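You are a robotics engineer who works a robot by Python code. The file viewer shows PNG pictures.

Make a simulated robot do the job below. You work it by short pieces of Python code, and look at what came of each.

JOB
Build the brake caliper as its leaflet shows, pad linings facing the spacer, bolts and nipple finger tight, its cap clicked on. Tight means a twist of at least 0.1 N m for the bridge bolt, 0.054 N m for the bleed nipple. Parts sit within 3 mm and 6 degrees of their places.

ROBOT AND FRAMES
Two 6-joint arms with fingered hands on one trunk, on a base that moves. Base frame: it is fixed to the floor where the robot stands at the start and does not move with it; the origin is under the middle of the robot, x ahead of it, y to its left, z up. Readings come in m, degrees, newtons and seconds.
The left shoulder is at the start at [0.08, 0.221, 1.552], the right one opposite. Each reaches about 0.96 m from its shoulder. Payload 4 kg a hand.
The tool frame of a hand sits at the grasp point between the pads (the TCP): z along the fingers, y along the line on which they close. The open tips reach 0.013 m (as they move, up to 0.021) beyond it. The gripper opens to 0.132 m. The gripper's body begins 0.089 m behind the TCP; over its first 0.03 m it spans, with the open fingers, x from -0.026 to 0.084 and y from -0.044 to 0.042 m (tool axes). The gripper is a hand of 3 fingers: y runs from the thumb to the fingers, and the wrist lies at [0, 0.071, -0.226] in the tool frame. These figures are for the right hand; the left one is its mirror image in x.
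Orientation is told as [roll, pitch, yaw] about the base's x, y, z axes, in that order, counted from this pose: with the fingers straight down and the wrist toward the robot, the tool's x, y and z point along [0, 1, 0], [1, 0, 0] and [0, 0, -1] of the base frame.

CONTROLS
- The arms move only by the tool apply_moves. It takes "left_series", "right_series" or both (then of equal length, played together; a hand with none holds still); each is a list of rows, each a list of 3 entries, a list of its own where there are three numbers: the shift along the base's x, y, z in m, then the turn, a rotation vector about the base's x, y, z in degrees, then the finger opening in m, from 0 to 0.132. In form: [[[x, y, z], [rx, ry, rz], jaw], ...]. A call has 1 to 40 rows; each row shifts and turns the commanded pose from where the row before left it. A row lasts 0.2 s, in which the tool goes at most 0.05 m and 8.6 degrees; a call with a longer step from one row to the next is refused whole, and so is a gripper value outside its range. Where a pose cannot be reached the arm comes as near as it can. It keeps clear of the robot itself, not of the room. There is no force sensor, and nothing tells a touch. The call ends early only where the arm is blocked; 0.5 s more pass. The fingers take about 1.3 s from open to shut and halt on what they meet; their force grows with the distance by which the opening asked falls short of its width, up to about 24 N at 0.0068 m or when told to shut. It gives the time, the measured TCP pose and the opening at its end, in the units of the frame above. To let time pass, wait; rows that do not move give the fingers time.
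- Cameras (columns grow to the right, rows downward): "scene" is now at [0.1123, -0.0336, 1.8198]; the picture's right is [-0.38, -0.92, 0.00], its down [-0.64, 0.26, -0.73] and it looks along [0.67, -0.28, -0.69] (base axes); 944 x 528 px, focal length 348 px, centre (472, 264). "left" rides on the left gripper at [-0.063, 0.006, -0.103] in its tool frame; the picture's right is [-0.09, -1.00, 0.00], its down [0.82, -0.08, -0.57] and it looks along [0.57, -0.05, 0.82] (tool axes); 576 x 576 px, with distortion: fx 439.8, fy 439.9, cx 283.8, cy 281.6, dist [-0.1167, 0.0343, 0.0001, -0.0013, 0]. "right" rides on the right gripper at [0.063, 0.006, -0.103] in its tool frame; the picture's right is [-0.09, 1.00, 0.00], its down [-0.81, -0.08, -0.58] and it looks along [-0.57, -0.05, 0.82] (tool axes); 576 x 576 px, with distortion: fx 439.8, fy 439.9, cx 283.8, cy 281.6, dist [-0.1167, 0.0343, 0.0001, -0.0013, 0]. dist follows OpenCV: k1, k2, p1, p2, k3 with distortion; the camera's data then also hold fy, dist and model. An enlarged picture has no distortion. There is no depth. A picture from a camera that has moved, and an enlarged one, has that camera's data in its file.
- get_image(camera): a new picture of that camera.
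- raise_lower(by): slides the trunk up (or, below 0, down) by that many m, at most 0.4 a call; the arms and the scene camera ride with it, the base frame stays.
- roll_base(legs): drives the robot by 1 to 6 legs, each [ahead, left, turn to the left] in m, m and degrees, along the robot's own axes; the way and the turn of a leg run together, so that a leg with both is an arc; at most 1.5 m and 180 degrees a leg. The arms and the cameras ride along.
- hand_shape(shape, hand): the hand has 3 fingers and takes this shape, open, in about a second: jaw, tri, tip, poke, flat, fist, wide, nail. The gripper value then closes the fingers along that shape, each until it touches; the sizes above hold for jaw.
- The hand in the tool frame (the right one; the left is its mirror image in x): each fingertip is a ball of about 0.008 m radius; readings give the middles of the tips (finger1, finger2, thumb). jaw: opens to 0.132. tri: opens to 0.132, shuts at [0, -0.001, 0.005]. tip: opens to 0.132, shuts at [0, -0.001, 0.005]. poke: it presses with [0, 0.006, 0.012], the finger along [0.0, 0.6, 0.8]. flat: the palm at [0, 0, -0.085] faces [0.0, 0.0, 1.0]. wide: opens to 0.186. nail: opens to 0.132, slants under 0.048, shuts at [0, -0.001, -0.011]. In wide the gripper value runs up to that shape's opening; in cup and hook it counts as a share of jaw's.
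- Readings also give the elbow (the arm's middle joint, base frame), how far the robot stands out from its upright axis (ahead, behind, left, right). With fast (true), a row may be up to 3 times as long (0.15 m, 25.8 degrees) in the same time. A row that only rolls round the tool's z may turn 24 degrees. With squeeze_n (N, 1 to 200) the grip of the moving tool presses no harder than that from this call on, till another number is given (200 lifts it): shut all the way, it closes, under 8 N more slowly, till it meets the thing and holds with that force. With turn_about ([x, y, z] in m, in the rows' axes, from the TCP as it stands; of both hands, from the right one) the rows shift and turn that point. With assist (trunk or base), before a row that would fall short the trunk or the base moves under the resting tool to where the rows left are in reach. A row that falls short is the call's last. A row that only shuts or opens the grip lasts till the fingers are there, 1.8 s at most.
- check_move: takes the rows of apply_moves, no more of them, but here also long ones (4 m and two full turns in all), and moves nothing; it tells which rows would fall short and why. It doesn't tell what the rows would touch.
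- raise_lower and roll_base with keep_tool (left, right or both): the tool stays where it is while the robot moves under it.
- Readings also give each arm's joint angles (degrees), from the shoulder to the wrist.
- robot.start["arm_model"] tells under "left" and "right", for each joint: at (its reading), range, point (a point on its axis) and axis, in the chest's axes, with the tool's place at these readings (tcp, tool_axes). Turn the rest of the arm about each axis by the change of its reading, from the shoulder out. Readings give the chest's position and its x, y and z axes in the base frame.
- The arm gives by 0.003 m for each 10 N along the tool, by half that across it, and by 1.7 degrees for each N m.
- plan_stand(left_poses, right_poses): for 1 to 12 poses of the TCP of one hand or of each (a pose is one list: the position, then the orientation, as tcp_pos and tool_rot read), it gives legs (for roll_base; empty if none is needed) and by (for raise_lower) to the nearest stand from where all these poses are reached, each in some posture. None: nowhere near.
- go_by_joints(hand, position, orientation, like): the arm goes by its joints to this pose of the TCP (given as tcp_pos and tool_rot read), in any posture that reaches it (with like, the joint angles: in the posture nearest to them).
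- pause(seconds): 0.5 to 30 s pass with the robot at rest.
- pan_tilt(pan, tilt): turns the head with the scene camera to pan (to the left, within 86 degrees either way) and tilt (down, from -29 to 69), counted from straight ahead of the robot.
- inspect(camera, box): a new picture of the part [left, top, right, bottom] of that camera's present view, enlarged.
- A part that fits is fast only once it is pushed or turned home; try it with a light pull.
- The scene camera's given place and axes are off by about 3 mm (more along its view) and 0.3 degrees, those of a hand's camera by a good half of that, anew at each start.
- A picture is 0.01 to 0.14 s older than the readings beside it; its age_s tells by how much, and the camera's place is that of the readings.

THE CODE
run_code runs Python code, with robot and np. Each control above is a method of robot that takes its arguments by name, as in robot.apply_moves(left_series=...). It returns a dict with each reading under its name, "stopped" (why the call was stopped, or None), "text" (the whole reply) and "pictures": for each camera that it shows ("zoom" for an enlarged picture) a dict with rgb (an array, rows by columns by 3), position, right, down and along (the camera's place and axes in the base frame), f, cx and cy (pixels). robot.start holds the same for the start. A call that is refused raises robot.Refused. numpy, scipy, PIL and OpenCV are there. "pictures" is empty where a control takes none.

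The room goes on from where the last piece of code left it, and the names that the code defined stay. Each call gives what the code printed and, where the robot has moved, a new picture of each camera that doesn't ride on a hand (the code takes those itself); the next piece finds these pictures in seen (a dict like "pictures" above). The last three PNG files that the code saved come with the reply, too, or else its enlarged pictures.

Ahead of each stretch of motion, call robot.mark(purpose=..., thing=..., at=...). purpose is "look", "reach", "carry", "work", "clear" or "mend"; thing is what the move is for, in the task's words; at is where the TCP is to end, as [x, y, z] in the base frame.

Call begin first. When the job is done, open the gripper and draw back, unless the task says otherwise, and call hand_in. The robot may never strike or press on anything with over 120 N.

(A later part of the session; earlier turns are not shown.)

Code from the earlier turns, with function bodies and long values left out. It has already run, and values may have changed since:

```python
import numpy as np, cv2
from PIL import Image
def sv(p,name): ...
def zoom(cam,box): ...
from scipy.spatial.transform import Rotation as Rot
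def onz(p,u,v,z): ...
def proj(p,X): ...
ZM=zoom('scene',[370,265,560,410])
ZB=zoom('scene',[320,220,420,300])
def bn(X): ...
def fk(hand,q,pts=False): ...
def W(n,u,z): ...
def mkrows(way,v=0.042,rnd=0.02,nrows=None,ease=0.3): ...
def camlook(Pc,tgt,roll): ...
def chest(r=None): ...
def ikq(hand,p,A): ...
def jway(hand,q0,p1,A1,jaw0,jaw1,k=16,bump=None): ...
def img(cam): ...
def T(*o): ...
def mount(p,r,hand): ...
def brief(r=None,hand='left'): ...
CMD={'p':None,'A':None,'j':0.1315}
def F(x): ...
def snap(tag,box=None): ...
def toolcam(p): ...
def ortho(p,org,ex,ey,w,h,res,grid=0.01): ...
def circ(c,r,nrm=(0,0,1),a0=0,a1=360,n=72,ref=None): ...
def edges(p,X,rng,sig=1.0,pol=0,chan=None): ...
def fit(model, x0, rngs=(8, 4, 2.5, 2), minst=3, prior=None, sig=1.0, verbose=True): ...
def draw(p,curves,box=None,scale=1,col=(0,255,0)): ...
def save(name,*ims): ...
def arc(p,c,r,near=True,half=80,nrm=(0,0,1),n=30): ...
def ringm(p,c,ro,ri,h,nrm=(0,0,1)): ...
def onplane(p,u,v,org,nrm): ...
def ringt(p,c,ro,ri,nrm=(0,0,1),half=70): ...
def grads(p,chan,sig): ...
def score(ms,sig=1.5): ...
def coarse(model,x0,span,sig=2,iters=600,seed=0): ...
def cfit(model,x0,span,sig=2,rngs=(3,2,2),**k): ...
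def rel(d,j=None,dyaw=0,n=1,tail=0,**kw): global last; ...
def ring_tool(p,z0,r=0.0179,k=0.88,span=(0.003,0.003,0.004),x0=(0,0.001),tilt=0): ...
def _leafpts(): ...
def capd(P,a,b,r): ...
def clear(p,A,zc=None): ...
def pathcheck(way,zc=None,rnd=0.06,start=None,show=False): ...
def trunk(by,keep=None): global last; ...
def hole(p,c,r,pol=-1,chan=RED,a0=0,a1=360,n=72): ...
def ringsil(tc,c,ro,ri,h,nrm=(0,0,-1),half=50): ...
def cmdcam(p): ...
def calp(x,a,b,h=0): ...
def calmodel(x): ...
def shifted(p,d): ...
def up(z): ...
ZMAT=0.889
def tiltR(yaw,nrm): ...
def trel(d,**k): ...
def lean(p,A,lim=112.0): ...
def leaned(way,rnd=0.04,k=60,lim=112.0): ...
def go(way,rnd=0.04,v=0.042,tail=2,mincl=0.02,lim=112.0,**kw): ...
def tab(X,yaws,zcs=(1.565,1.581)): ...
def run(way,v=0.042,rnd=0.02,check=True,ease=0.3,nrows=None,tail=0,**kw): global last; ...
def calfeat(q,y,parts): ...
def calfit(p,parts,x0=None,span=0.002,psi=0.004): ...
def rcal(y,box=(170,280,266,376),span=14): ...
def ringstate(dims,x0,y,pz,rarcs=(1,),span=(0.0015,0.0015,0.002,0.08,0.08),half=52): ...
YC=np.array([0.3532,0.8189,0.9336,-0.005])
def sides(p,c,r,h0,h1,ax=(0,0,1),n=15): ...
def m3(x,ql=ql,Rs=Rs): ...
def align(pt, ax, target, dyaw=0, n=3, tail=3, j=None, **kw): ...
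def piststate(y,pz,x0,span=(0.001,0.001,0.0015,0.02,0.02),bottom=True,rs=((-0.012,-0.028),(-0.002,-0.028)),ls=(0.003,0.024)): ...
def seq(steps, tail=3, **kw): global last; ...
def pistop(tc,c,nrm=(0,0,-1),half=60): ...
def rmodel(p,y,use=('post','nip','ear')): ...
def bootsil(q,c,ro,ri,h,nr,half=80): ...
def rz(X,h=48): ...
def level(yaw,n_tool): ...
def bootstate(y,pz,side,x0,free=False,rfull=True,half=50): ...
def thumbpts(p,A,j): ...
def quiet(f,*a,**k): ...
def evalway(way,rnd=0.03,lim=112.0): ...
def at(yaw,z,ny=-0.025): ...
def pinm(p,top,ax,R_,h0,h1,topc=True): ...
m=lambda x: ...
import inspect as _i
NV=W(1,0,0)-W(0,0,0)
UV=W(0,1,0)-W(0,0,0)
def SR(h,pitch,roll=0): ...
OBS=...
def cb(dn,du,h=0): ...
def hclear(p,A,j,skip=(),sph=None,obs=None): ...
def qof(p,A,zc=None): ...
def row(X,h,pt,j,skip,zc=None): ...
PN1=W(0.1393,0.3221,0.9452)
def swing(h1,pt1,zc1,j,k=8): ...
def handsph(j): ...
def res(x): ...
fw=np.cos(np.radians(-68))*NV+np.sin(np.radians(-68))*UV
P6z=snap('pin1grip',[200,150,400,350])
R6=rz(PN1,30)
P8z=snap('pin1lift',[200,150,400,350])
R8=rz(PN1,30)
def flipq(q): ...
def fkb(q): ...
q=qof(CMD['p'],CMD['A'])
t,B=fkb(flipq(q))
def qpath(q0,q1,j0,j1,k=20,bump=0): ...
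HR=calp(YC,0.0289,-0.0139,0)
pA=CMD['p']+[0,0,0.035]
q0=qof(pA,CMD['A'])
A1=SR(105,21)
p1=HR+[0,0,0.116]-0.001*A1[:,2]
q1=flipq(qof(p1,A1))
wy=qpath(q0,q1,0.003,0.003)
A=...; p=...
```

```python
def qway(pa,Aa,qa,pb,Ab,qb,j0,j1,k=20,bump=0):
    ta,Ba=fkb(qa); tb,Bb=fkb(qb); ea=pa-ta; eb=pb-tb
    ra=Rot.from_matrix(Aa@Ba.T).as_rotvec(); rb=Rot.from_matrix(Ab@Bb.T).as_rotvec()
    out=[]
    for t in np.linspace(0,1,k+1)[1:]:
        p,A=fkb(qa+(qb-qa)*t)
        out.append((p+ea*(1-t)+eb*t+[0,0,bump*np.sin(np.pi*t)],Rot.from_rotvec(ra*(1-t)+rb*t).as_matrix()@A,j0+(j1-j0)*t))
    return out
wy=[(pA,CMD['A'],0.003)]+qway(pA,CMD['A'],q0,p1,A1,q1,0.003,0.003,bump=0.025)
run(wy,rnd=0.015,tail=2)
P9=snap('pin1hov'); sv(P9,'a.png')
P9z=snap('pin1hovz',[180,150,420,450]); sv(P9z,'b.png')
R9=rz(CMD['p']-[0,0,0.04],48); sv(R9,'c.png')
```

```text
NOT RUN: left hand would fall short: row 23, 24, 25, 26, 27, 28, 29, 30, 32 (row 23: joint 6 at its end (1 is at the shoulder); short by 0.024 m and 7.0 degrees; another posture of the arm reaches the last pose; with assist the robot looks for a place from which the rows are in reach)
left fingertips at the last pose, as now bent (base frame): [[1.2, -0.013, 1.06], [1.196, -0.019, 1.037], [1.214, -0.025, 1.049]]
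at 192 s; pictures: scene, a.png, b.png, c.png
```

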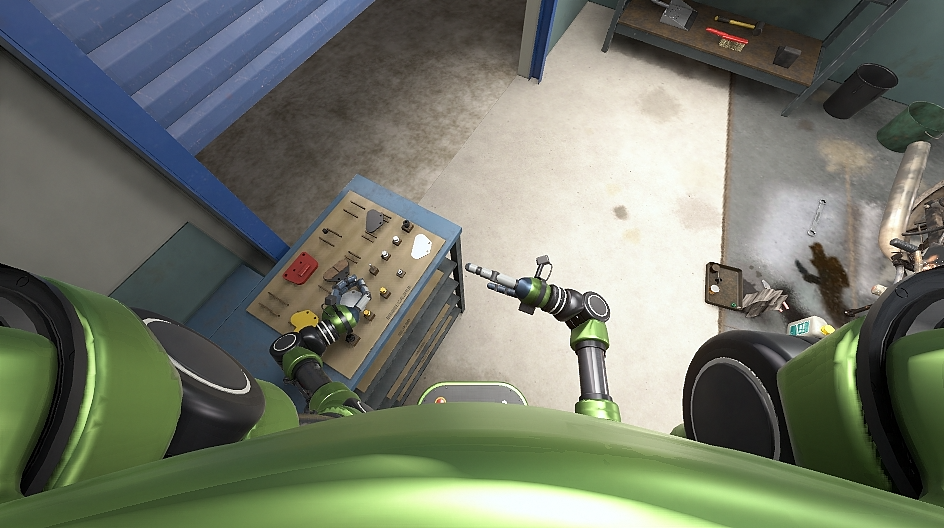

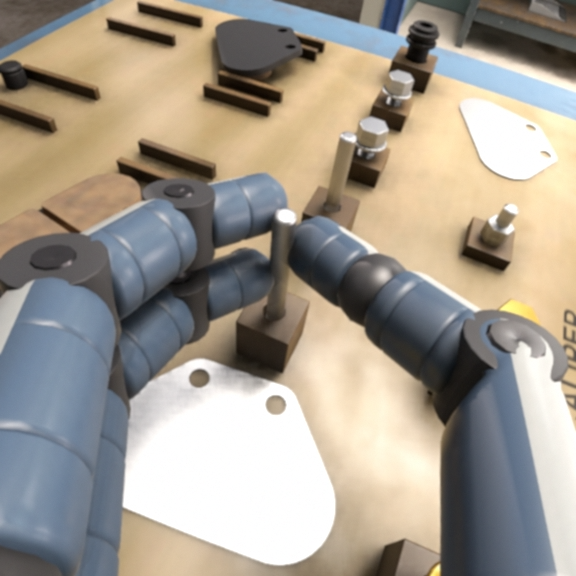

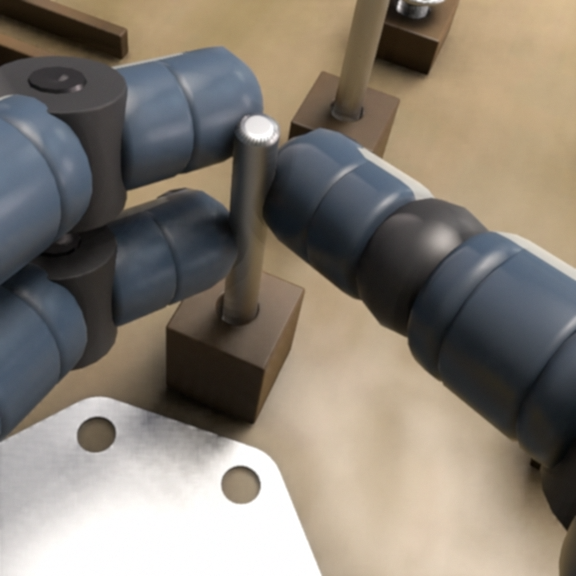

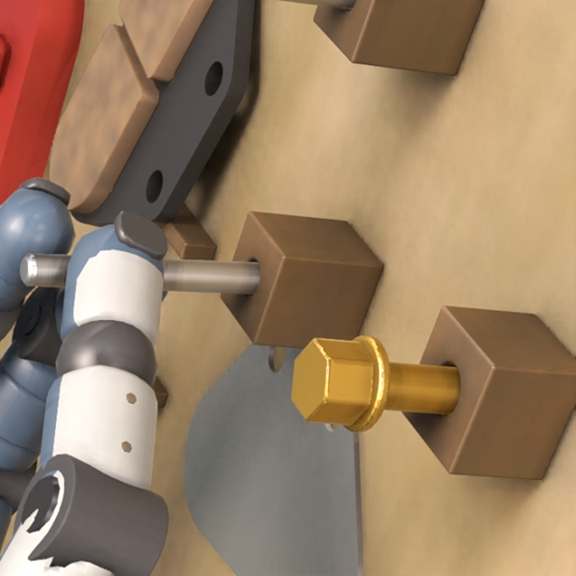

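```python
def qway(pa,Aa,qa,pb,Ab,qb,j0,j1,k=24,qbump=None):
    ta,Ba=fkb(qa); tb,Bb=fkb(qb); ea=pa-ta; eb=pb-tb
    ra=Rot.from_matrix(Aa@Ba.T).as_rotvec(); rb=Rot.from_matrix(Ab@Bb.T).as_rotvec()
    out=[]
    for t in np.linspace(0,1,k+1)[1:]:
        q=qa+(qb-qa)*t
        if qbump is not None: q=q+np.array(qbump)*np.sin(np.pi*t)
        p,A=fkb(q)
        out.append((p+ea*(1-t)+eb*t,Rot.from_rotvec(ra*(1-t)+rb*t).as_matrix()@A,j0+(j1-j0)*t))
    return out
def chk(way,**k):
    w=[(CMD['p'],CMD['A'],CMD['j'])]+list(way)
    o=mkrows(w,**k); rows=o[0] if isinstance(o,tuple) else o
    return len(rows),robot.check_move(left_series=rows)['text'][:300]
pA=CMD['p']+[0,0,0.04]; q0=qof(pA,CMD['A'])
for qb in(None,[0,0,0,2,0,0,0]):
    wy=[(pA,CMD['A'],0.003)]+qway(pA,CMD['A'],q0,p1,A1,q1,0.003,0.003,qbump=qb)
    print([round(w[0][2],3) for w in wy[::3]])
    for rnd in(0.015,0.006): print(qb,rnd,chk(wy,rnd=rnd))
```

```text
[np.float64(0.983), np.float64(0.976), np.float64(0.978), np.float64(0.987), np.float64(0.999), np.float64(1.011), np.float64(1.024), np.float64(1.036), np.float64(1.05)]
None 0.015 (33, 'every row is in reach\nleft fingertips at the last pose, as now bent (base frame): [[1.2, -0.013, 1.06], [1.196, -0.019, 1.037], [1.214, -0.025, 1.049]]')
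None 0.006 (33, 'every row is in reach\nleft fingertips at the last pose, as now bent (base frame): [[1.2, -0.013, 1.06], [1.196, -0.019, 1.037], [1.214, -0.025, 1.049]]')
[np.float64(0.983), np.float64(0.981), np.float64(0.99), np.float64(1.004), np.float64(1.018), np.float64(1.028), np.float64(1.035), np.float64(1.042), np.float64(1.05)]
[0, 0, 0, 2, 0, 0, 0] 0.015 (33, 'every row is in reach\nleft fingertips at the last pose, as now bent (base frame): [[1.2, -0.013, 1.06], [1.196, -0.019, 1.037], [1.214, -0.025, 1.049]]')
[0, 0, 0, 2, 0, 0, 0] 0.006 (33, 'every row is in reach\nleft fingertips at the last pose, as now bent (base frame): [[1.2, -0.013, 1.06], [1.196, -0.019, 1.037], [1.214, -0.025, 1.049]]')
at 192 s; pictures: scene
```

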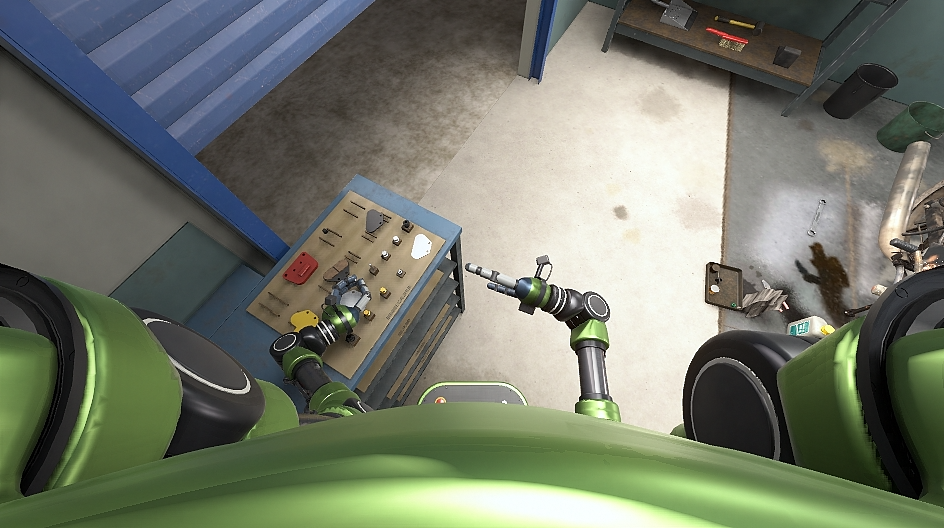

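```python
run(wy,rnd=0.012,tail=2)
P9=snap('pin1hov'); sv(P9,'a.png')
P9z=snap('pin1hovz',[150,170,450,520]); sv(P9z,'b.png')
R9=rz(CMD['p']-[0,0,0.05],48); sv(R9,'c.png')
```

```text
t 199.8 stopped None | tcp [0.382  0.8032 1.0502] rot [-69.0, 0.2, 154.7] open 0.0016 tips [[-0.0114, 0.0084, 0.0041], [0.0116, 0.0103, 0.0064], [0.0006, -0.0101, 0.0038]] q [60.4, 19.3, 0.0, 58.0, 101.1, 60.8, 20.1] chest z 1.5861 {}
   err mm (n,u,z) [-0.3 -0.7  0.2] rows 35
at 200 s; pictures: scene, a.png, b.png, c.png
```

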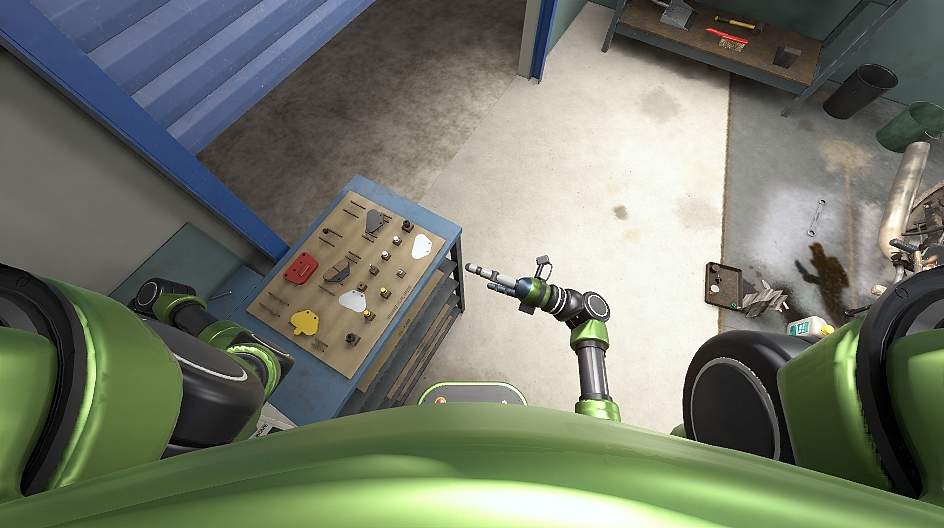

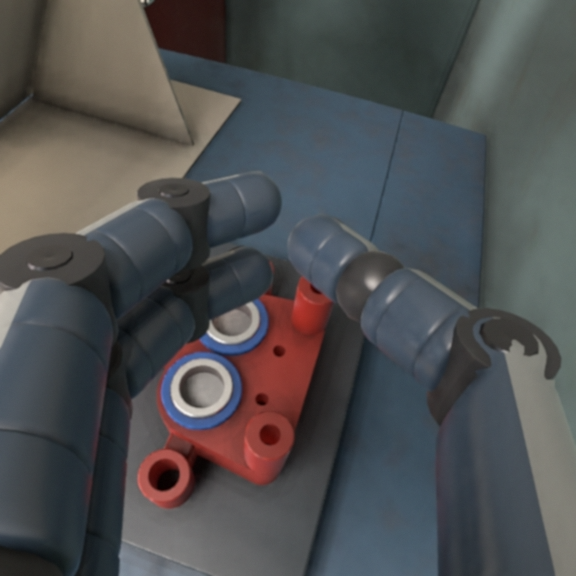

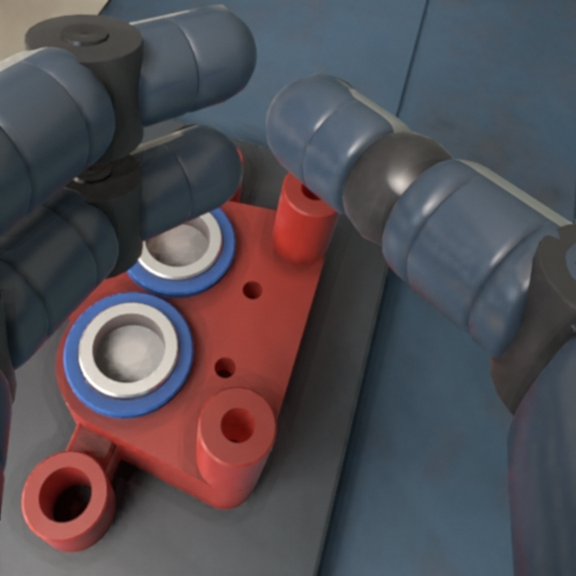

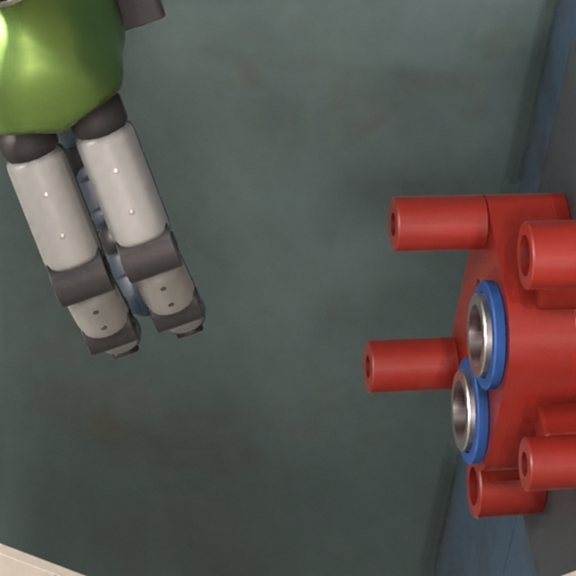

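```python
Zs=zoom('scene',[170,250,290,340]); sv(Zs,'a.png')
pr=img('right'); sv(pr,'b.png')
X=onz(seen['scene'],222,295,0.89); print(bn(X))
Zr_=rz(X,40); sv(Zr_,'c.png')
```

```text
[0.4686 0.537  0.89  ]
at 200 s; pictures: a.png, b.png, c.png
```

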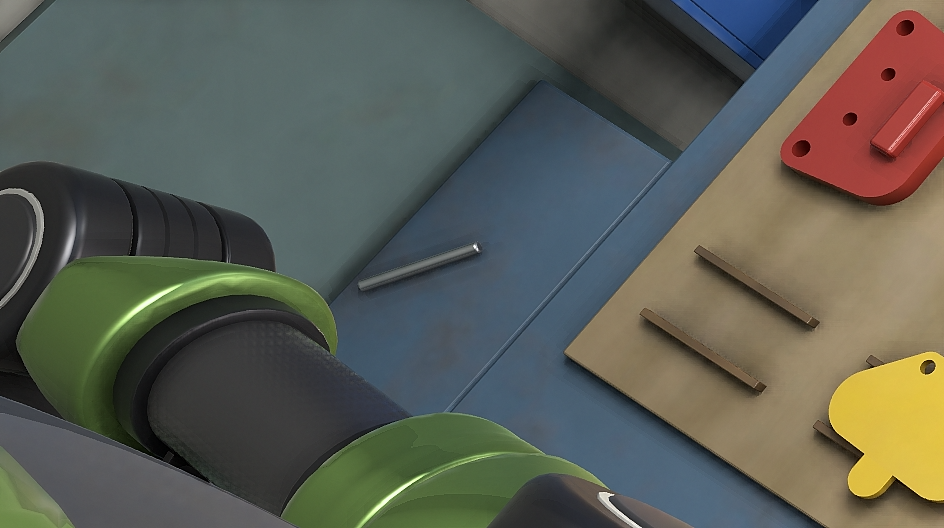

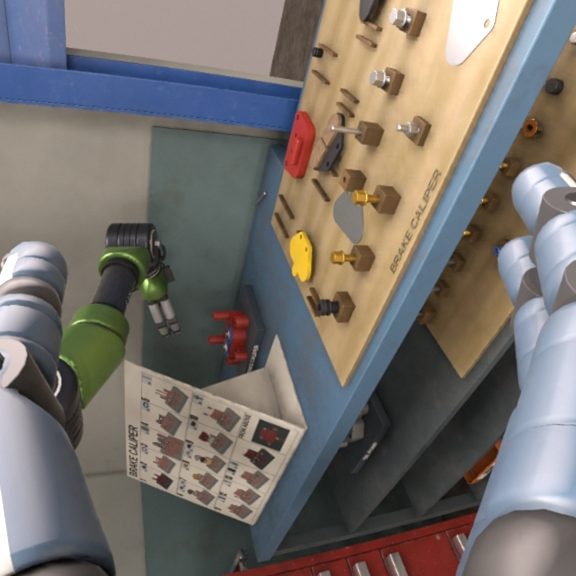

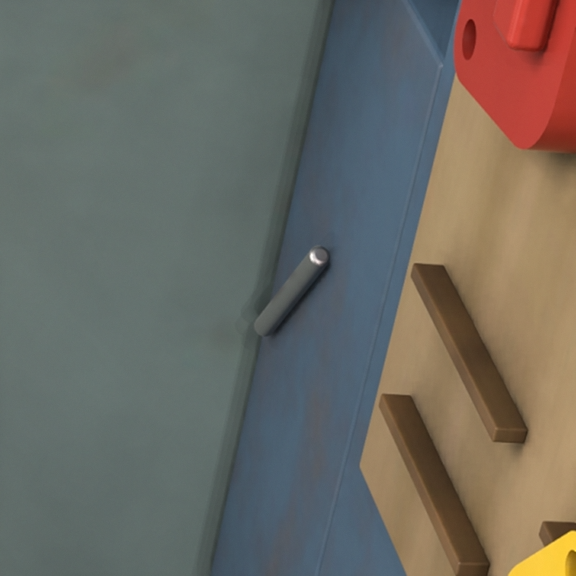

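```python
print(T((Zs,360,287),(Zr_,263,327))); print(T((Zs,478,247),(Zr_,318,257)))
print('mat corner',T((Zs,566,354),(Zr_,361,465)))
print('rail end',T((Zs,697,248),(Zr_,413,265)))
print('seam corner',T((Zs,669,160),(Zr_,443,65)))
for uv in((540,80),(440,183),(335,297),(669,160),(450,410)): print(uv,bn(onz(Zs,*uv,0.887)))
for uv in((360,287),(478,247)): print(uv,bn(onz(Zs,*uv,0.890)))
Zs2=zoom('scene',[195,275,255,309]); sv(Zs2,'a.png')
X=W(0.48,0.54,0.89); Zr2=rz(X,20); sv(Zr2,'c.png')
print(ZB,ZM,ZMAT)
```

```text
(array([0.4889, 0.5607, 0.8882]), array([0.6, 0.6]))
(array([0.454 , 0.5179, 0.8889]), array([0.3, 0.3]))
mat corner (array([0.3768, 0.5352, 0.8919]), array([1.1, 1.1]))
rail end (array([0.3546, 0.4649, 0.8998]), array([0.8, 0.8]))
seam corner (array([0.4093, 0.4382, 0.884 ]), array([0.2, 0.2]))
(540, 80) [0.494  0.4382 0.887 ]
(440, 183) [0.4961 0.5033 0.887 ]
(335, 297) [0.496  0.5708 0.887 ]
(669, 160) [0.4072 0.4381 0.887 ]
(450, 410) [0.4068 0.5834 0.887 ]
(360, 287) [0.4869 0.5609 0.89  ]
(478, 247) [0.4529 0.518  0.89  ]
{'position': array([ 0.1123, -0.0336,  1.8198]), 'right': array([-0.383 , -0.9238,  0.0003]), 'down': array([-0.6361,  0.2635, -0.7252]), 'along': array([ 0.6699, -0.2779, -0.6885]), 'f': 2295.7, 'cx': 1145.2, 'cy': 290.4, 'age_s': 0.026, 'rgb': array([[[ 46,  53,  52],
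        [ 45,  53,  52],
        [ 44,  52,  52],
        ...,
        [ 88, 105, 102],
        [ 89, 106, 103],
        [ 89, 107, 104]],

       [[ 45,  53,  51],
        [ 44,  52,  51],
        [ 45,  53,  53],
        ...,
        [ 89, 106, 103],
        [ 87, 105, 103],
        [ 87, 105, 103]],

       [[ 45,  54,  51],
        [ 44,  52,  51],
        [ 45,  53,  52],
        ...,
        [ 89, 106, 104],
        [ 89, 107, 105],
        [ 89, 108, 106]],

       ...,

       [[208, 203, 190],
        [205, 200, 187],
        [214, 209, 197],
        ...,
        [148, 130,  98],
        [149, 131,  99],
        [149, 131,  99]],

       [[207, 200, 187],
        [206, 200, 187],
        [217, 211, 198],
        ...,
        [148, 130,  98],
        [149, 131,  99],
        [149, 131,  98]],

       [[206, 199, 187],
        [205, 198, 186],
        [213, 207, 194],
        ...,
        [148, 130,  98],
        [149, 131,  99],
        [149, 132,  99]]], shape=(528, 944, 3), dtype=uint8)} {'position': array([ 0.1123, -0.0336,  1.8198]), 'right': array([-0.383 , -0.9238,  0.0003]), 'down': array([-0.6361,  0.2635, -0.7252]), 'along': array([ 0.6699, -0.2779, -0.6885]), 'f': 1266.6, 'cx': 497.5, 'cy': -3.6, 'age_s': 0.026, 'rgb': array([[[170, 131, 121],
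        [201, 182, 172],
        [186, 179, 168],
        ...,
        [ 27,  28,  31],
        [ 22,  24,  29],
        [ 24,  25,  30]],

       [[ 74,  27,  18],
        [206, 183, 172],
        [188, 179, 169],
        ...,
        [ 28,  29,  31],
        [ 20,  23,  28],
        [ 24,  27,  31]],

       [[131,  91,  81],
        [204, 184, 173],
        [190, 181, 170],
        ...,
        [ 29,  29,  32],
        [ 19,  21,  26],
        [ 25,  27,  31]],

       ...,

       [[ 63,  65,  67],
        [ 62,  64,  65],
        [ 63,  64,  65],
        ...,
        [206, 196, 185],
        [208, 197, 186],
        [208, 196, 186]],

       [[ 65,  67,  69],
        [ 67,  68,  69],
        [ 68,  68,  68],
        ...,
        [207, 198, 187],
        [209, 198, 188],
        [208, 198, 187]],

       [[ 64,  65,  67],
        [ 65,  65,  66],
        [ 67,  67,  67],
        ...,
        [207, 198, 187],
        [207, 198, 187],
        [208, 199, 188]]], shape=(528, 944, 3), dtype=uint8)} 0.889
at 200 s; pictures: a.png, c.png
```

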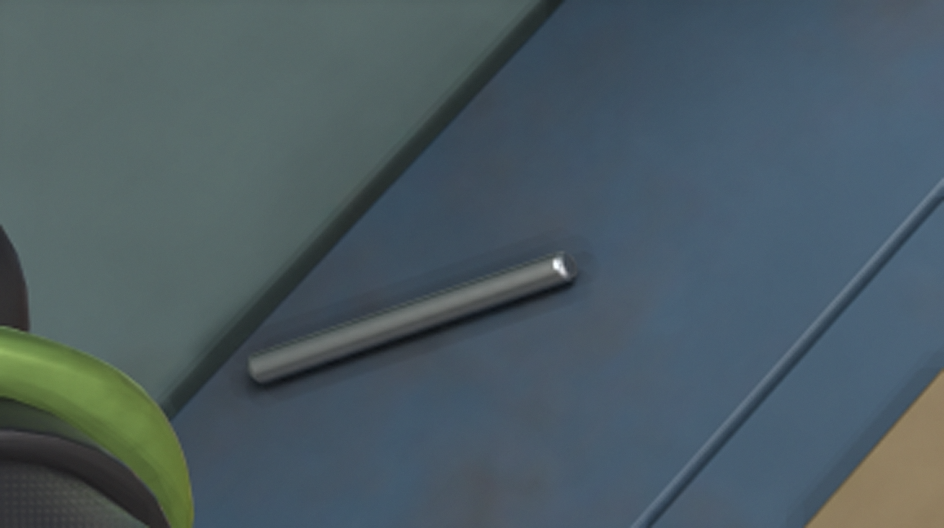

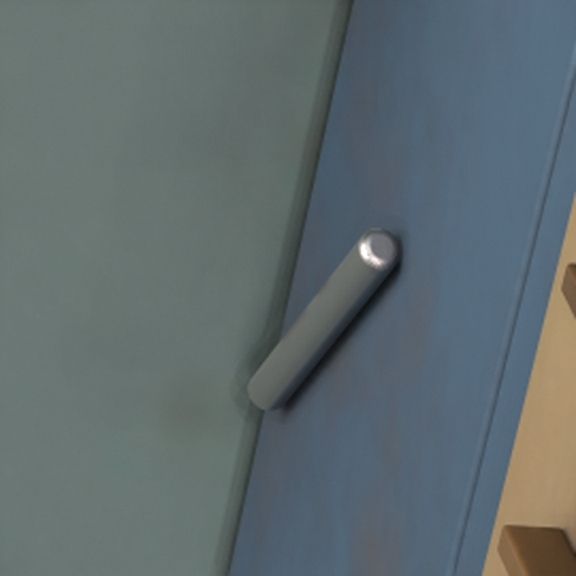

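```python
Zw1=zoom('scene',[160,200,300,290]); sv(Zw1,'a.png')
Zw2=zoom('right',[130,90,300,260]); sv(Zw2,'b.png')
ps=img('scene'); print(T((ps,187,222),(pr,152,127)))
```

```text
(array([0.5037, 0.4286, 1.1033]), array([0.1, 0.1]))
at 200 s; pictures: a.png, b.png
```

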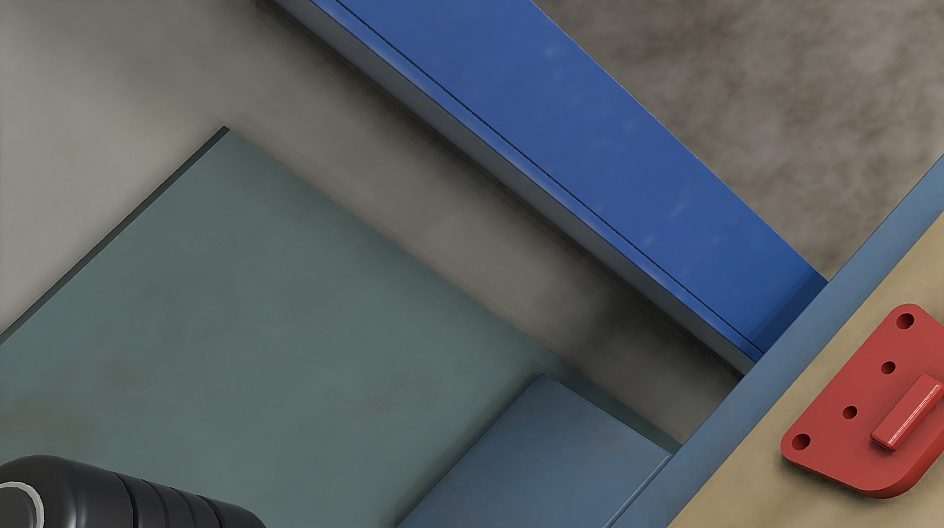

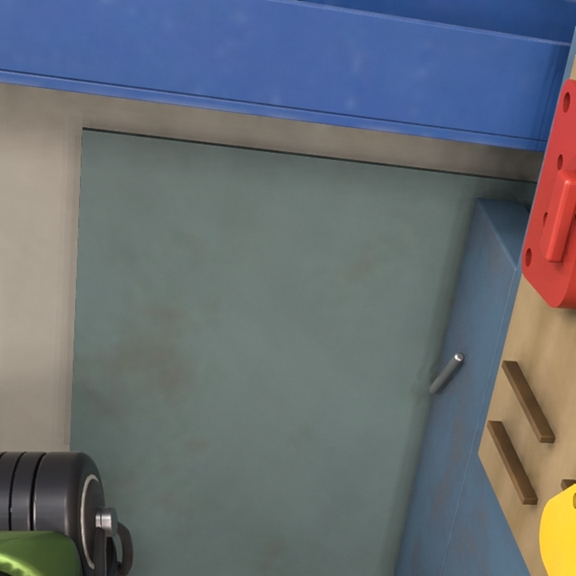

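```python
print(T((Zw1,229,128),(Zw2,83,129)))
o0=W(0,0,0)
S=handsph(0.005)
for p,A,j in wy[8:]:
    Pw=p+S[:,:3]@A.T; nn=(Pw-o0)@NV+S[:,3]; i=np.argmax(nn)
    print(np.round(bn(p),3),'max n %.4f'%nn[i],S[i].round(3))
```

```text
(array([0.5016, 0.4266, 1.1023]), array([0.4, 0.4]))
[0.413 0.449 0.999] max n 0.4306 [-0.012  0.01   0.005  0.008]
[0.435 0.476 1.004] max n 0.4520 [-0.012  0.01   0.005  0.008]
[0.454 0.504 1.009] max n 0.4697 [-0.012  0.01   0.005  0.008]
[0.469 0.533 1.013] max n 0.4836 [-0.012  0.01   0.005  0.008]
[0.481 0.562 1.018] max n 0.4961 [ 0.    -0.011  0.004  0.008]
[0.489 0.591 1.022] max n 0.5051 [ 0.    -0.011  0.004  0.008]
[0.493 0.62  1.025] max n 0.5104 [ 0.    -0.011  0.004  0.008]
[0.494 0.648 1.028] max n 0.5120 [ 0.    -0.011  0.004  0.008]
[0.491 0.675 1.031] max n 0.5132 [ 0.    -0.051 -0.043  0.012]
[0.486 0.7   1.033] max n 0.5155 [ 0.    -0.051 -0.043  0.012]
[0.477 0.723 1.035] max n 0.5146 [ 0.    -0.051 -0.043  0.012]
[0.466 0.743 1.037] max n 0.5107 [ 0.    -0.051 -0.043  0.012]
[0.452 0.761 1.039] max n 0.5039 [ 0.    -0.051 -0.043  0.012]
[0.436 0.777 1.042] max n 0.4945 [ 0.    -0.051 -0.043  0.012]
[0.419 0.789 1.044] max n 0.4828 [ 0.    -0.051 -0.043  0.012]
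[0.401 0.798 1.047] max n 0.4692 [ 0.    -0.051 -0.043  0.012]
[0.382 0.804 1.05 ] max n 0.4597 [ 0.024 -0.041 -0.135  0.003]
at 200 s; pictures: none, as the robot has not moved
```

```python
WALL=0.5015
def handsph(j,nail=False):
    S=[]
    def link(a,b,r0,r1,n=6):
        for t in np.linspace(0,1,n): S.append([*(np.array(a)*(1-t)+np.array(b)*t),r0*(1-t)+r1*t])
    d=j/2-0.0105
    for x in(-0.012,0.012):
        if nail: b=(x,j/2+0.008,-0.011);D=(x,j/2+0.029,-0.022);P_=(x,0.046+d*.6+0.004,-0.05)
        else: b=(x,0.0185+d,0.005);D=(x,0.035+d*.85,-0.013);P_=(x,0.046+d*.5,-0.046)
        link(b,D,0.008,0.0095);link(D,P_,0.0095,0.011);link(P_,(x,0.029,-0.092),0.011,0.012)
    if nail: b=(0,-j/2-0.008,-0.011);D=(0,-j/2-0.029,-0.021);P_=(0,-0.058-d*.6,-0.048)
    else: b=(0,-0.019-d,0.004);D=(0,-0.032-d*.85,-0.0135);P_=(0,-0.055-d*.5,-0.043)
    link(b,D,0.008,0.0095);link(D,P_,0.0095,0.012);link(P_,(0,-0.032,-0.092),0.012,0.014)
    for y in np.linspace(-0.041,0.039,11):
        for z in np.linspace(-0.092,-0.135,5): S.append([0.024,y,z,0.003]);S.append([-0.024,y,z,0.003])
    link((0,0.01,-0.135),(0,0.071,-0.226),0.034,0.036);S.append([0,0.071,-0.226,0.040])
    S.append([-0.063,0.006,-0.115,0.025])
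    return np.array(S)
def wallcl(p,A,j,nail=False):
    S=handsph(j,nail); Pw=p+S[:,:3]@A.T; nn=(Pw-o0)@NV+S[:,3]; i=np.argmax(nn); return WALL-nn[i],S[i]
def XR_(az,lean=0):
    # vertical tool with tool x along bench azimuth az, z leaning toward the wall by lean
    A=SR(az+180,90)
    return Rot.from_rotvec(-np.radians(lean)*UV).as_matrix()@A
A=XR_(0,6); print(np.round([A[:,0]@NV,A[:,1]@UV,A[:,2]@NV],3))
for zc in(1.46,1.50,1.54):
  for az,ln,n_ in((0,6,0.47),(-5,6,0.47),(0,0,0.455),(10,3,0.45)):
    A=XR_(az,ln);p=W(n_,0.535,0.882); q=qof(p,A,zc); cl=clear(p,A,zc)
    print(zc,az,ln,'wall %.4f'%wallcl(p,A,0.048,True)[0],None if q is None else (np.round(q).astype(int).tolist(),np.round(flipq(q)).astype(int).tolist(),'cl %.3f D %.3f'%(cl['cl'],cl['D'])))
OBS.pop('pin1',None)
for zc in(1.46,1.50):
  for h in(95,105,112):
    for pt in(0,):
        A=SR(h,pt);p=HR+[0,0,0.032]+0.007*A[:,2]; q=qof(p,A,zc); cl=clear(p,A,zc)
        print(zc,h,'wall %.3f'%wallcl(p,A,0.012,True)[0],[(k,round(v*1000,1)) for k,v in hclear(p,A,0,sph=handsph(0.012,True))[:3]],None if q is None else (np.round(flipq(q)).astype(int).tolist(),'cl %.3f D %.3f'%(cl['cl'],cl['D'])))
```

```text
[ 0.995 -1.     0.105]
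1.46 0 6 wall 0.0116 ([48, 33, 0, 54, -40, -90, -75], [48, 33, 0, 54, 140, 90, 105], 'cl 0.100 D 0.674')
1.46 -5 6 wall 0.0108 ([48, 31, 0, 56, -41, -88, -79], [48, 31, 0, 56, 139, 88, 101], 'cl 0.101 D 0.670')
1.46 0 0 wall 0.0065 ([48, 35, 0, 51, -39, -94, -78], [48, 35, 0, 51, 141, 94, 102], 'cl 0.099 D 0.681')
1.46 10 3 wall 0.0110 ([48, 34, 0, 53, -38, -98, -69], [48, 34, 0, 53, 142, 98, 111], 'cl 0.099 D 0.677')
1.5 0 6 wall 0.0116 ([48, 35, 0, 42, -41, -84, -69], [48, 35, 0, 42, 139, 84, 111], 'cl 0.111 D 0.696')
1.5 -5 6 wall 0.0108 ([48, 34, 0, 45, -42, -82, -73], [48, 34, 0, 45, 138, 82, 107], 'cl 0.111 D 0.691')
1.5 0 0 wall 0.0065 ([48, 38, 0, 38, -39, -87, -72], [48, 38, 0, 38, 141, 87, 108], 'cl 0.113 D 0.702')
1.5 10 3 wall 0.0110 ([48, 36, 0, 41, -37, -91, -63], [48, 36, 0, 41, 143, 91, 117], 'cl 0.111 D 0.698')
1.54 0 6 wall 0.0116 ([48, 44, 0, 20, -43, -73, -59], [48, 44, 0, 20, 137, 73, 121], 'cl 0.148 D 0.719')
1.54 -5 6 wall 0.0108 ([48, 40, 0, 27, -44, -73, -65], [48, 40, 0, 27, 136, 73, 115], 'cl 0.138 D 0.715')
1.54 0 0 wall 0.0065 None
1.54 10 3 wall 0.0110 None
1.46 95 wall 0.049 [('pisR', 3.5), ('postR', 3.7), ('cal', 8.8)] ([60, 15, 0, 57, 78, 57, 22], 'cl 0.062 D 0.666')
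1.46 105 wall 0.043 [('pisR', 3.8), ('postR', 6.7), ('cal', 9.0)] ([59, 23, 0, 44, 80, 68, 24], 'cl 0.064 D 0.693')
1.46 112 wall 0.031 [('pisR', 3.9), ('postR', 8.4), ('cal', 9.1)] ([59, 32, 0, 29, 81, 75, 30], 'cl 0.061 D 0.713')
1.5 95 wall 0.049 [('pisR', 3.5), ('postR', 3.7), ('cal', 8.8)] ([60, 20, 0, 42, 72, 60, 33], 'cl 0.061 D 0.696')
1.5 105 wall 0.043 [('pisR', 3.8), ('postR', 6.7), ('cal', 9.0)] None
1.5 112 wall 0.031 [('pisR', 3.9), ('postR', 8.4), ('cal', 9.1)] None
at 200 s; pictures: none, as the robot has not moved
```

```python
for uv in((0,70),(270,110),(540,138)):
    print([np.round(bn(onplane(Zw2,*uv,W(n_,0,0),NV)),3) for n_ in(0.46,0.48,0.5)])
for uv in((310,0),(540,180),(765,355)):
    print([np.round(bn(onplane(Zw1,*uv,W(n_,0,0),NV)),3) for n_ in(0.46,0.48,0.5)])
A2=XR_(-3,7); p2=W(0.464,0.534,1.04)
qa=flipq(qof(CMD['p'],CMD['A'])); qb=flipq(qof(p2,A2)); print(qa,qb)
wy=qway(CMD['p'],CMD['A'],qa,p2,A2,qb,0.132,0.048,k=12)
for p,A,j in wy:
    cl=clear(p,A); print(np.round(bn(p),3),'wall %.3f'%wallcl(p,A,j,True)[0],'cl %.3f D %.3f'%(cl['cl'],cl['D']),[(k,round(v*1000)) for k,v in hclear(p,A,j,sph=handsph(j,True))[:1]])
```

```text
[array([0.46 , 0.387, 1.143]), array([0.48 , 0.394, 1.143]), array([0.5  , 0.401, 1.143])]
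[array([0.46 , 0.389, 1.014]), array([0.48 , 0.397, 1.011]), array([0.5  , 0.404, 1.007])]
[array([0.46 , 0.385, 0.869]), array([0.48 , 0.393, 0.861]), array([0.5  , 0.4  , 0.854])]
[array([0.46 , 0.372, 1.156]), array([0.48 , 0.37 , 1.139]), array([0.5  , 0.368, 1.121])]
[array([0.46, 0.37, 1.01]), array([0.48 , 0.368, 0.989]), array([0.5  , 0.366, 0.967])]
[array([0.46 , 0.367, 0.811]), array([0.48 , 0.365, 0.785]), array([0.5  , 0.362, 0.758])]
[ 60.0101  19.1747   0.      57.8059 101.075   60.7575  20.1539] [ 47.8256  29.3808   0.      64.4392 138.8474  93.572   99.0397]
[0.384 0.788 1.041] wall 0.009 cl 0.069 D 0.663 [('postR', 83)]
[0.388 0.769 1.034] wall 0.011 cl 0.077 D 0.662 [('postR', 79)]
[0.393 0.749 1.027] wall 0.013 cl 0.085 D 0.660 [('cal', 83)]
[0.399 0.727 1.022] wall 0.015 cl 0.093 D 0.659 [('postR', 86)]
[0.406 0.704 1.018] wall 0.017 cl 0.100 D 0.657 [('postR', 90)]
[0.414 0.68  1.016] wall 0.018 cl 0.108 D 0.656 [('postR', 99)]
[0.422 0.655 1.016] wall 0.017 cl 0.116 D 0.654 [('mat', 110)]
[0.431 0.631 1.017] wall 0.017 cl 0.123 D 0.653 [('mat', 115)]
[0.44  0.606 1.021] wall 0.018 cl 0.130 D 0.652 [('mat', 123)]
[0.448 0.581 1.026] wall 0.019 cl 0.138 D 0.650 [('mat', 131)]
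[0.456 0.557 1.032] wall 0.019 cl 0.144 D 0.649 [('mat', 140)]
[0.464 0.534 1.04 ] wall 0.020 cl 0.151 D 0.647 [('mat', 149)]
at 200 s; pictures: none, as the robot has not moved
```

```python
robot.mark(purpose='mend',thing='pad pin',at=W(0.464,0.534,0.925).round(4).tolist())
last=robot.hand_shape(shape='nail',hand='left'); CMD['j']=0.132
run(wy,rnd=0.01,tail=0)
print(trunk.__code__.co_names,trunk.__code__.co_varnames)
Q1=snap('droph'); sv(Q1,'a.png')
pr=img('right'); sv(pr,'b.png')
```

```text
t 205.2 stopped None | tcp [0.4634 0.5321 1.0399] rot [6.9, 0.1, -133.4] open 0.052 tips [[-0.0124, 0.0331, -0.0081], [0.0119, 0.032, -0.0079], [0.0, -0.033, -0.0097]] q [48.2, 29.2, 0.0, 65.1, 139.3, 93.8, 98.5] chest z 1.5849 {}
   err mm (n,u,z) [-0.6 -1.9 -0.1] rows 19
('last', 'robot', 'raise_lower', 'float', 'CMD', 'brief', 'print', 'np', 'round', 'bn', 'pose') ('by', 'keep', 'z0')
at 205 s; pictures: scene, a.png, b.png
```

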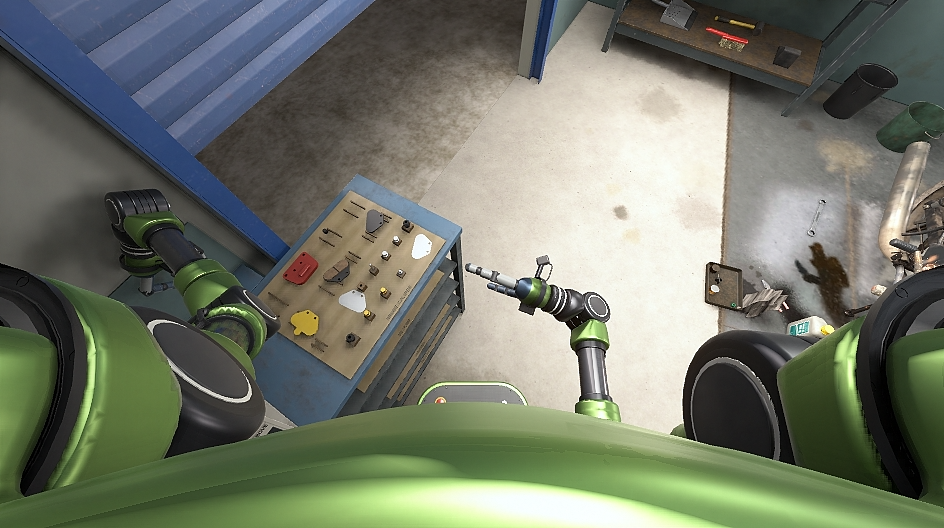

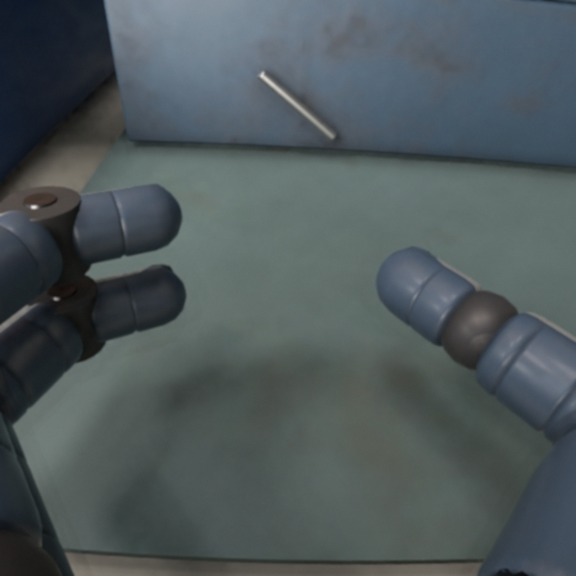

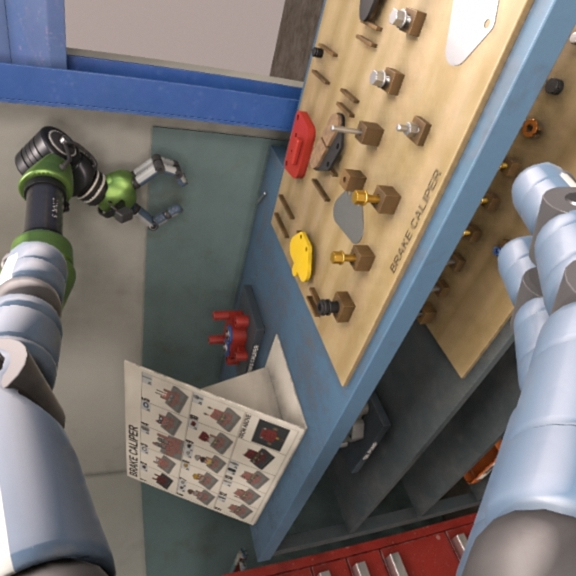

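```python
pc=cmdcam(Q1)
for uv in((100,551),(280,559),(450,561)): print('dado top',bn(onz(pc,*uv,1.1025)))
for uv in((135,140),(330,149),(560,165)): print('bench edge',bn(onz(pc,*uv,0.886)))
Q1z=snap('drophz',[230,40,370,180]); pz=cmdcam(Q1z); sv(Q1z,'a.png')
print(T((pc,262,74),(Zr_,318,257),(Zs,478,247))); print(T((pc,333,137),(Zr_,263,327),(Zs,360,287)))
Zs3=zoom('scene',[80,170,240,310]); sv(Zs3,'b.png')
Zr3=zoom('right',[0,100,200,260]); 
im=Zr3['rgb'].copy()
for s in handsph(0.048,True):
    X=CMD['p']+CMD['A']@s[:3]; uv=np.ravel(proj(Zr3,X)); dd=(X-np.array(Zr3['position']))@np.array(Zr3['along'])
    if s[3]>0.005: cv2.circle(im,(int(uv[0]),int(uv[1])),int(s[3]/dd*Zr3['f']),(0,255,0),1)
Image.fromarray(im).save('c.png')
```

```text
dado top [0.5139 0.4901 1.1025]
dado top [0.5138 0.5356 1.1025]
dado top [0.516  0.5801 1.1025]
bench edge [0.5046 0.4445 0.886 ]
bench edge [0.5059 0.5621 0.886 ]
bench edge [0.5061 0.7104 0.886 ]
(array([0.461 , 0.5201, 0.8852]), array([2.9, 1.8, 3.7]))
(array([0.4952, 0.5628, 0.8853]), array([2.9, 1.4, 3.6]))
at 205 s; pictures: a.png, b.png, c.png
```

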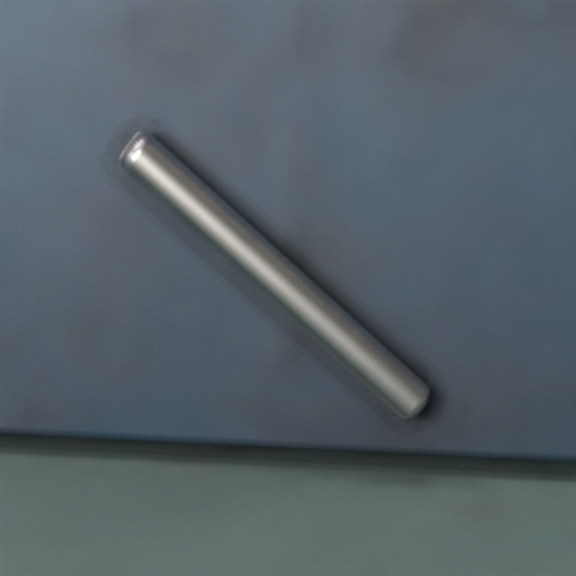

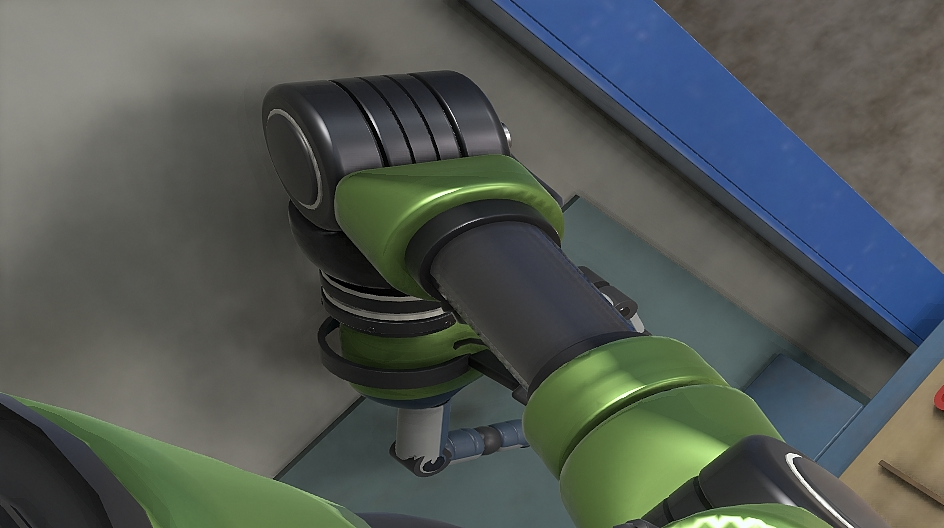

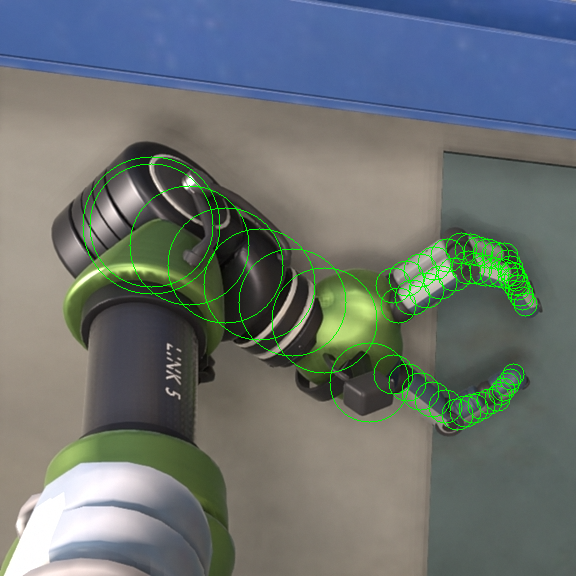

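```python
WALL=0.511
trunk(-0.122,'right')
Q2=snap('droph2'); sv(Q2,'a.png')
Q2z=snap('droph2z',[180,110,400,330]); sv(Q2z,'b.png')
Zr4=rz(W(0.47,0.535,0.90),36); sv(Zr4,'c.png')
```

```text
t 207.6 stopped None | tcp [0.4638 0.5329 0.9186] rot [6.9, 0.1, -133.5] open 0.0474 tips [[-0.0125, 0.0323, -0.0109], [0.012, 0.0321, -0.0115], [-0.0001, -0.0332, -0.0122]] q [48.2, 29.3, 0.0, 64.7, 139.3, 93.5, 98.7] chest z 1.4662 {}
   err mm [-0.2 -1.1  0.6] [-0.717, 0.123]
at 208 s; pictures: scene, a.png, b.png, c.png
```

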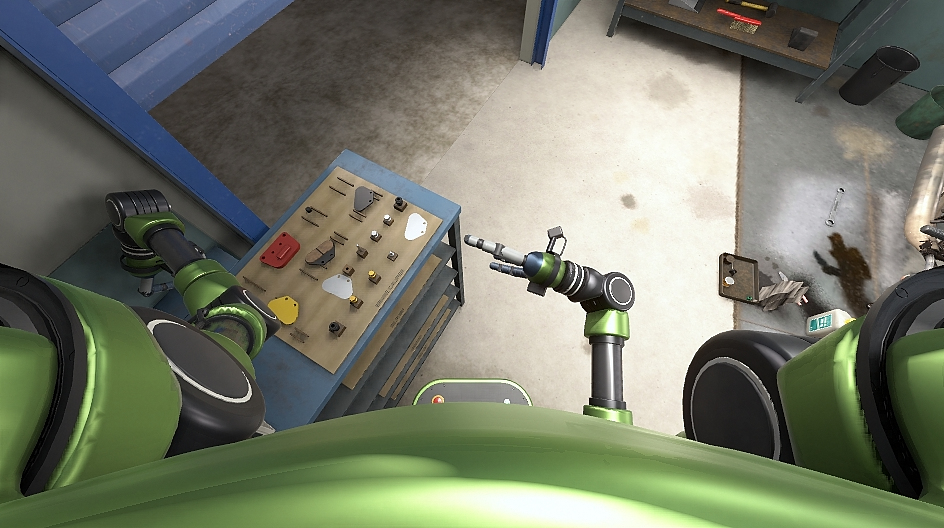

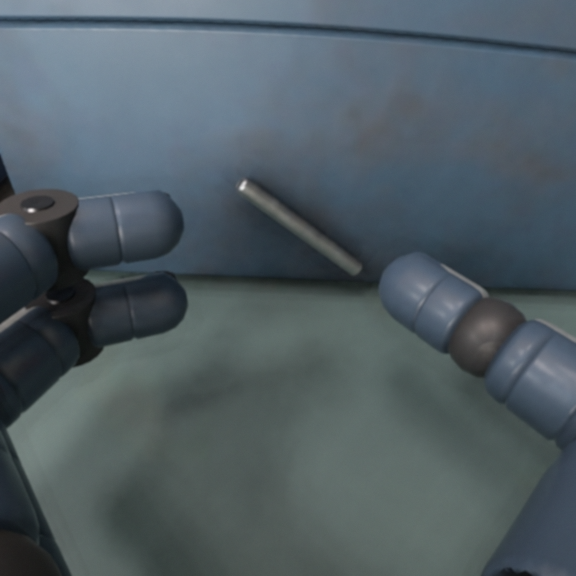

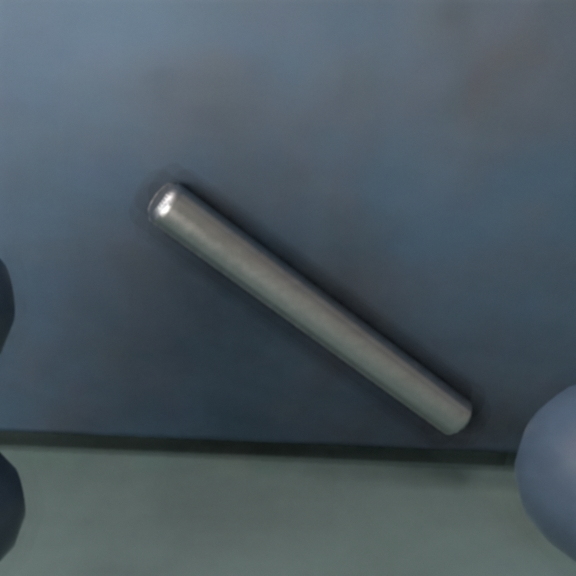

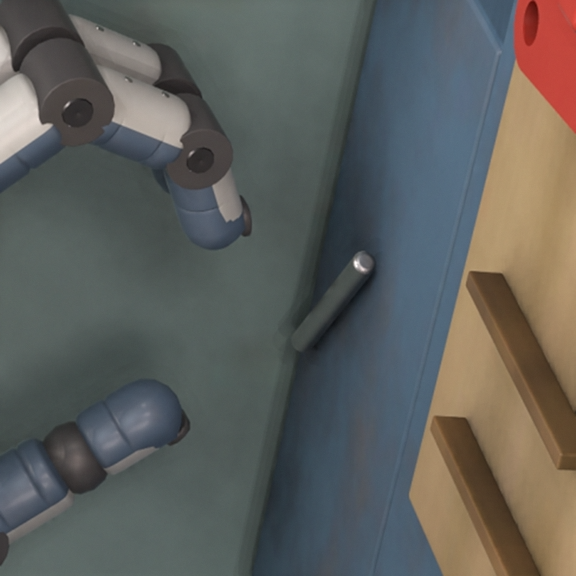

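```python
pa=cmdcam(Q1z); pb=cmdcam(Q2z)
E0=T((pa,133,147),(pb,163,199)); E1=T((pa,417,405),(pb,459,421)); print(E0,E1)
for z_ in(0.884,0.887,0.890):
    a=bn(onz(pb,163,199,z_));b=bn(onz(pb,459,421,z_)); print(z_,a,b,np.linalg.norm(a-b), bn(onz(pb,200,437,z_-0.003)))
print(CMD['p'],bn(CMD['p']))
# right view: height of nail above pin, by offsets
for nm,X in(('front finger',CMD['p']+CMD['A']@[-0.012,0.032,-0.011]),('thumb',CMD['p']+CMD['A']@[0,-0.033,-0.012])): print(nm,np.ravel(proj(Zr4,X)))
print(np.ravel(proj(Zr4,W(*E0[0]))),np.ravel(proj(Zr4,W(*E1[0]))))
```

```text
(array([0.4641, 0.5198, 0.884 ]), array([0.3, 0.3])) (array([0.4992, 0.5633, 0.884 ]), array([0.4, 0.4]))
0.884 [0.4641 0.5195 0.884 ] [0.4993 0.563  0.884 ] 0.055951021486943656 [0.507 0.524 0.881]
0.887 [0.4624 0.5198 0.887 ] [0.4968 0.5622 0.887 ] 0.05464455484236003 [0.5044 0.5242 0.884 ]
0.89 [0.4607 0.5201 0.89  ] [0.4943 0.5615 0.89  ] 0.053338088197776044 [0.5018 0.5244 0.887 ]
[ 1.0915 -0.2815  0.918 ] [0.464 0.534 0.918]
front finger [229.9104 209.1261]
thumb [162.1267 407.9156]
[375.2704 254.5101] [311.1036 334.4692]
at 208 s; pictures: none, as the robot has not moved
```

```python
def byball(n_,u_,z_,az,ln,j):
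    A=XR_(az,ln); b=np.array([-0.012,j/2+0.008,-0.011]); return (W(n_,u_,z_)-A@b,A,j)
w1=byball(0.476,0.5115,0.905,0,12,0.046); w2=byball(0.476,0.5115,0.8895,0,12,0.046)
print(bn(w2[0]),wallcl(*w2,True), np.round(flipq(qof(w2[0],w2[1]))))
robot.mark(purpose='mend',thing='pad pin',at=w2[0].round(4).tolist())
Q0z=snap('free',[60,150,500,400])
run([w1,w2],rnd=0.008,nrows=7,tail=2)
Q3=snap('dropd'); sv(Q3,'a.png')
Q3z=snap('dropdz',[60,150,500,400]); sv(Q3z,'b.png')
Zr4=rz(W(0.475,0.535,0.89),24); sv(Zr4,'c.png')
```

```text
[0.49   0.5425 0.8812] (np.float64(0.003524457582388618), array([ 0.012,  0.031, -0.011,  0.008])) [ 49.  32.   0.  53. 138.  85. 110.]
t 209.6 stopped None | tcp [0.4897 0.5418 0.8807] rot [11.9, -0.1, -130.3] open 0.0469 tips [[-0.0125, 0.0323, -0.0109], [0.0118, 0.0314, -0.0106], [0.0001, -0.0319, -0.0119]] q [49.2, 32.2, 0.0, 53.0, 138.5, 84.6, 109.3] chest z 1.4662 {}
   err mm (n,u,z) [-0.3 -0.7 -0.5] rows 9
at 210 s; pictures: scene, a.png, b.png, c.png
```

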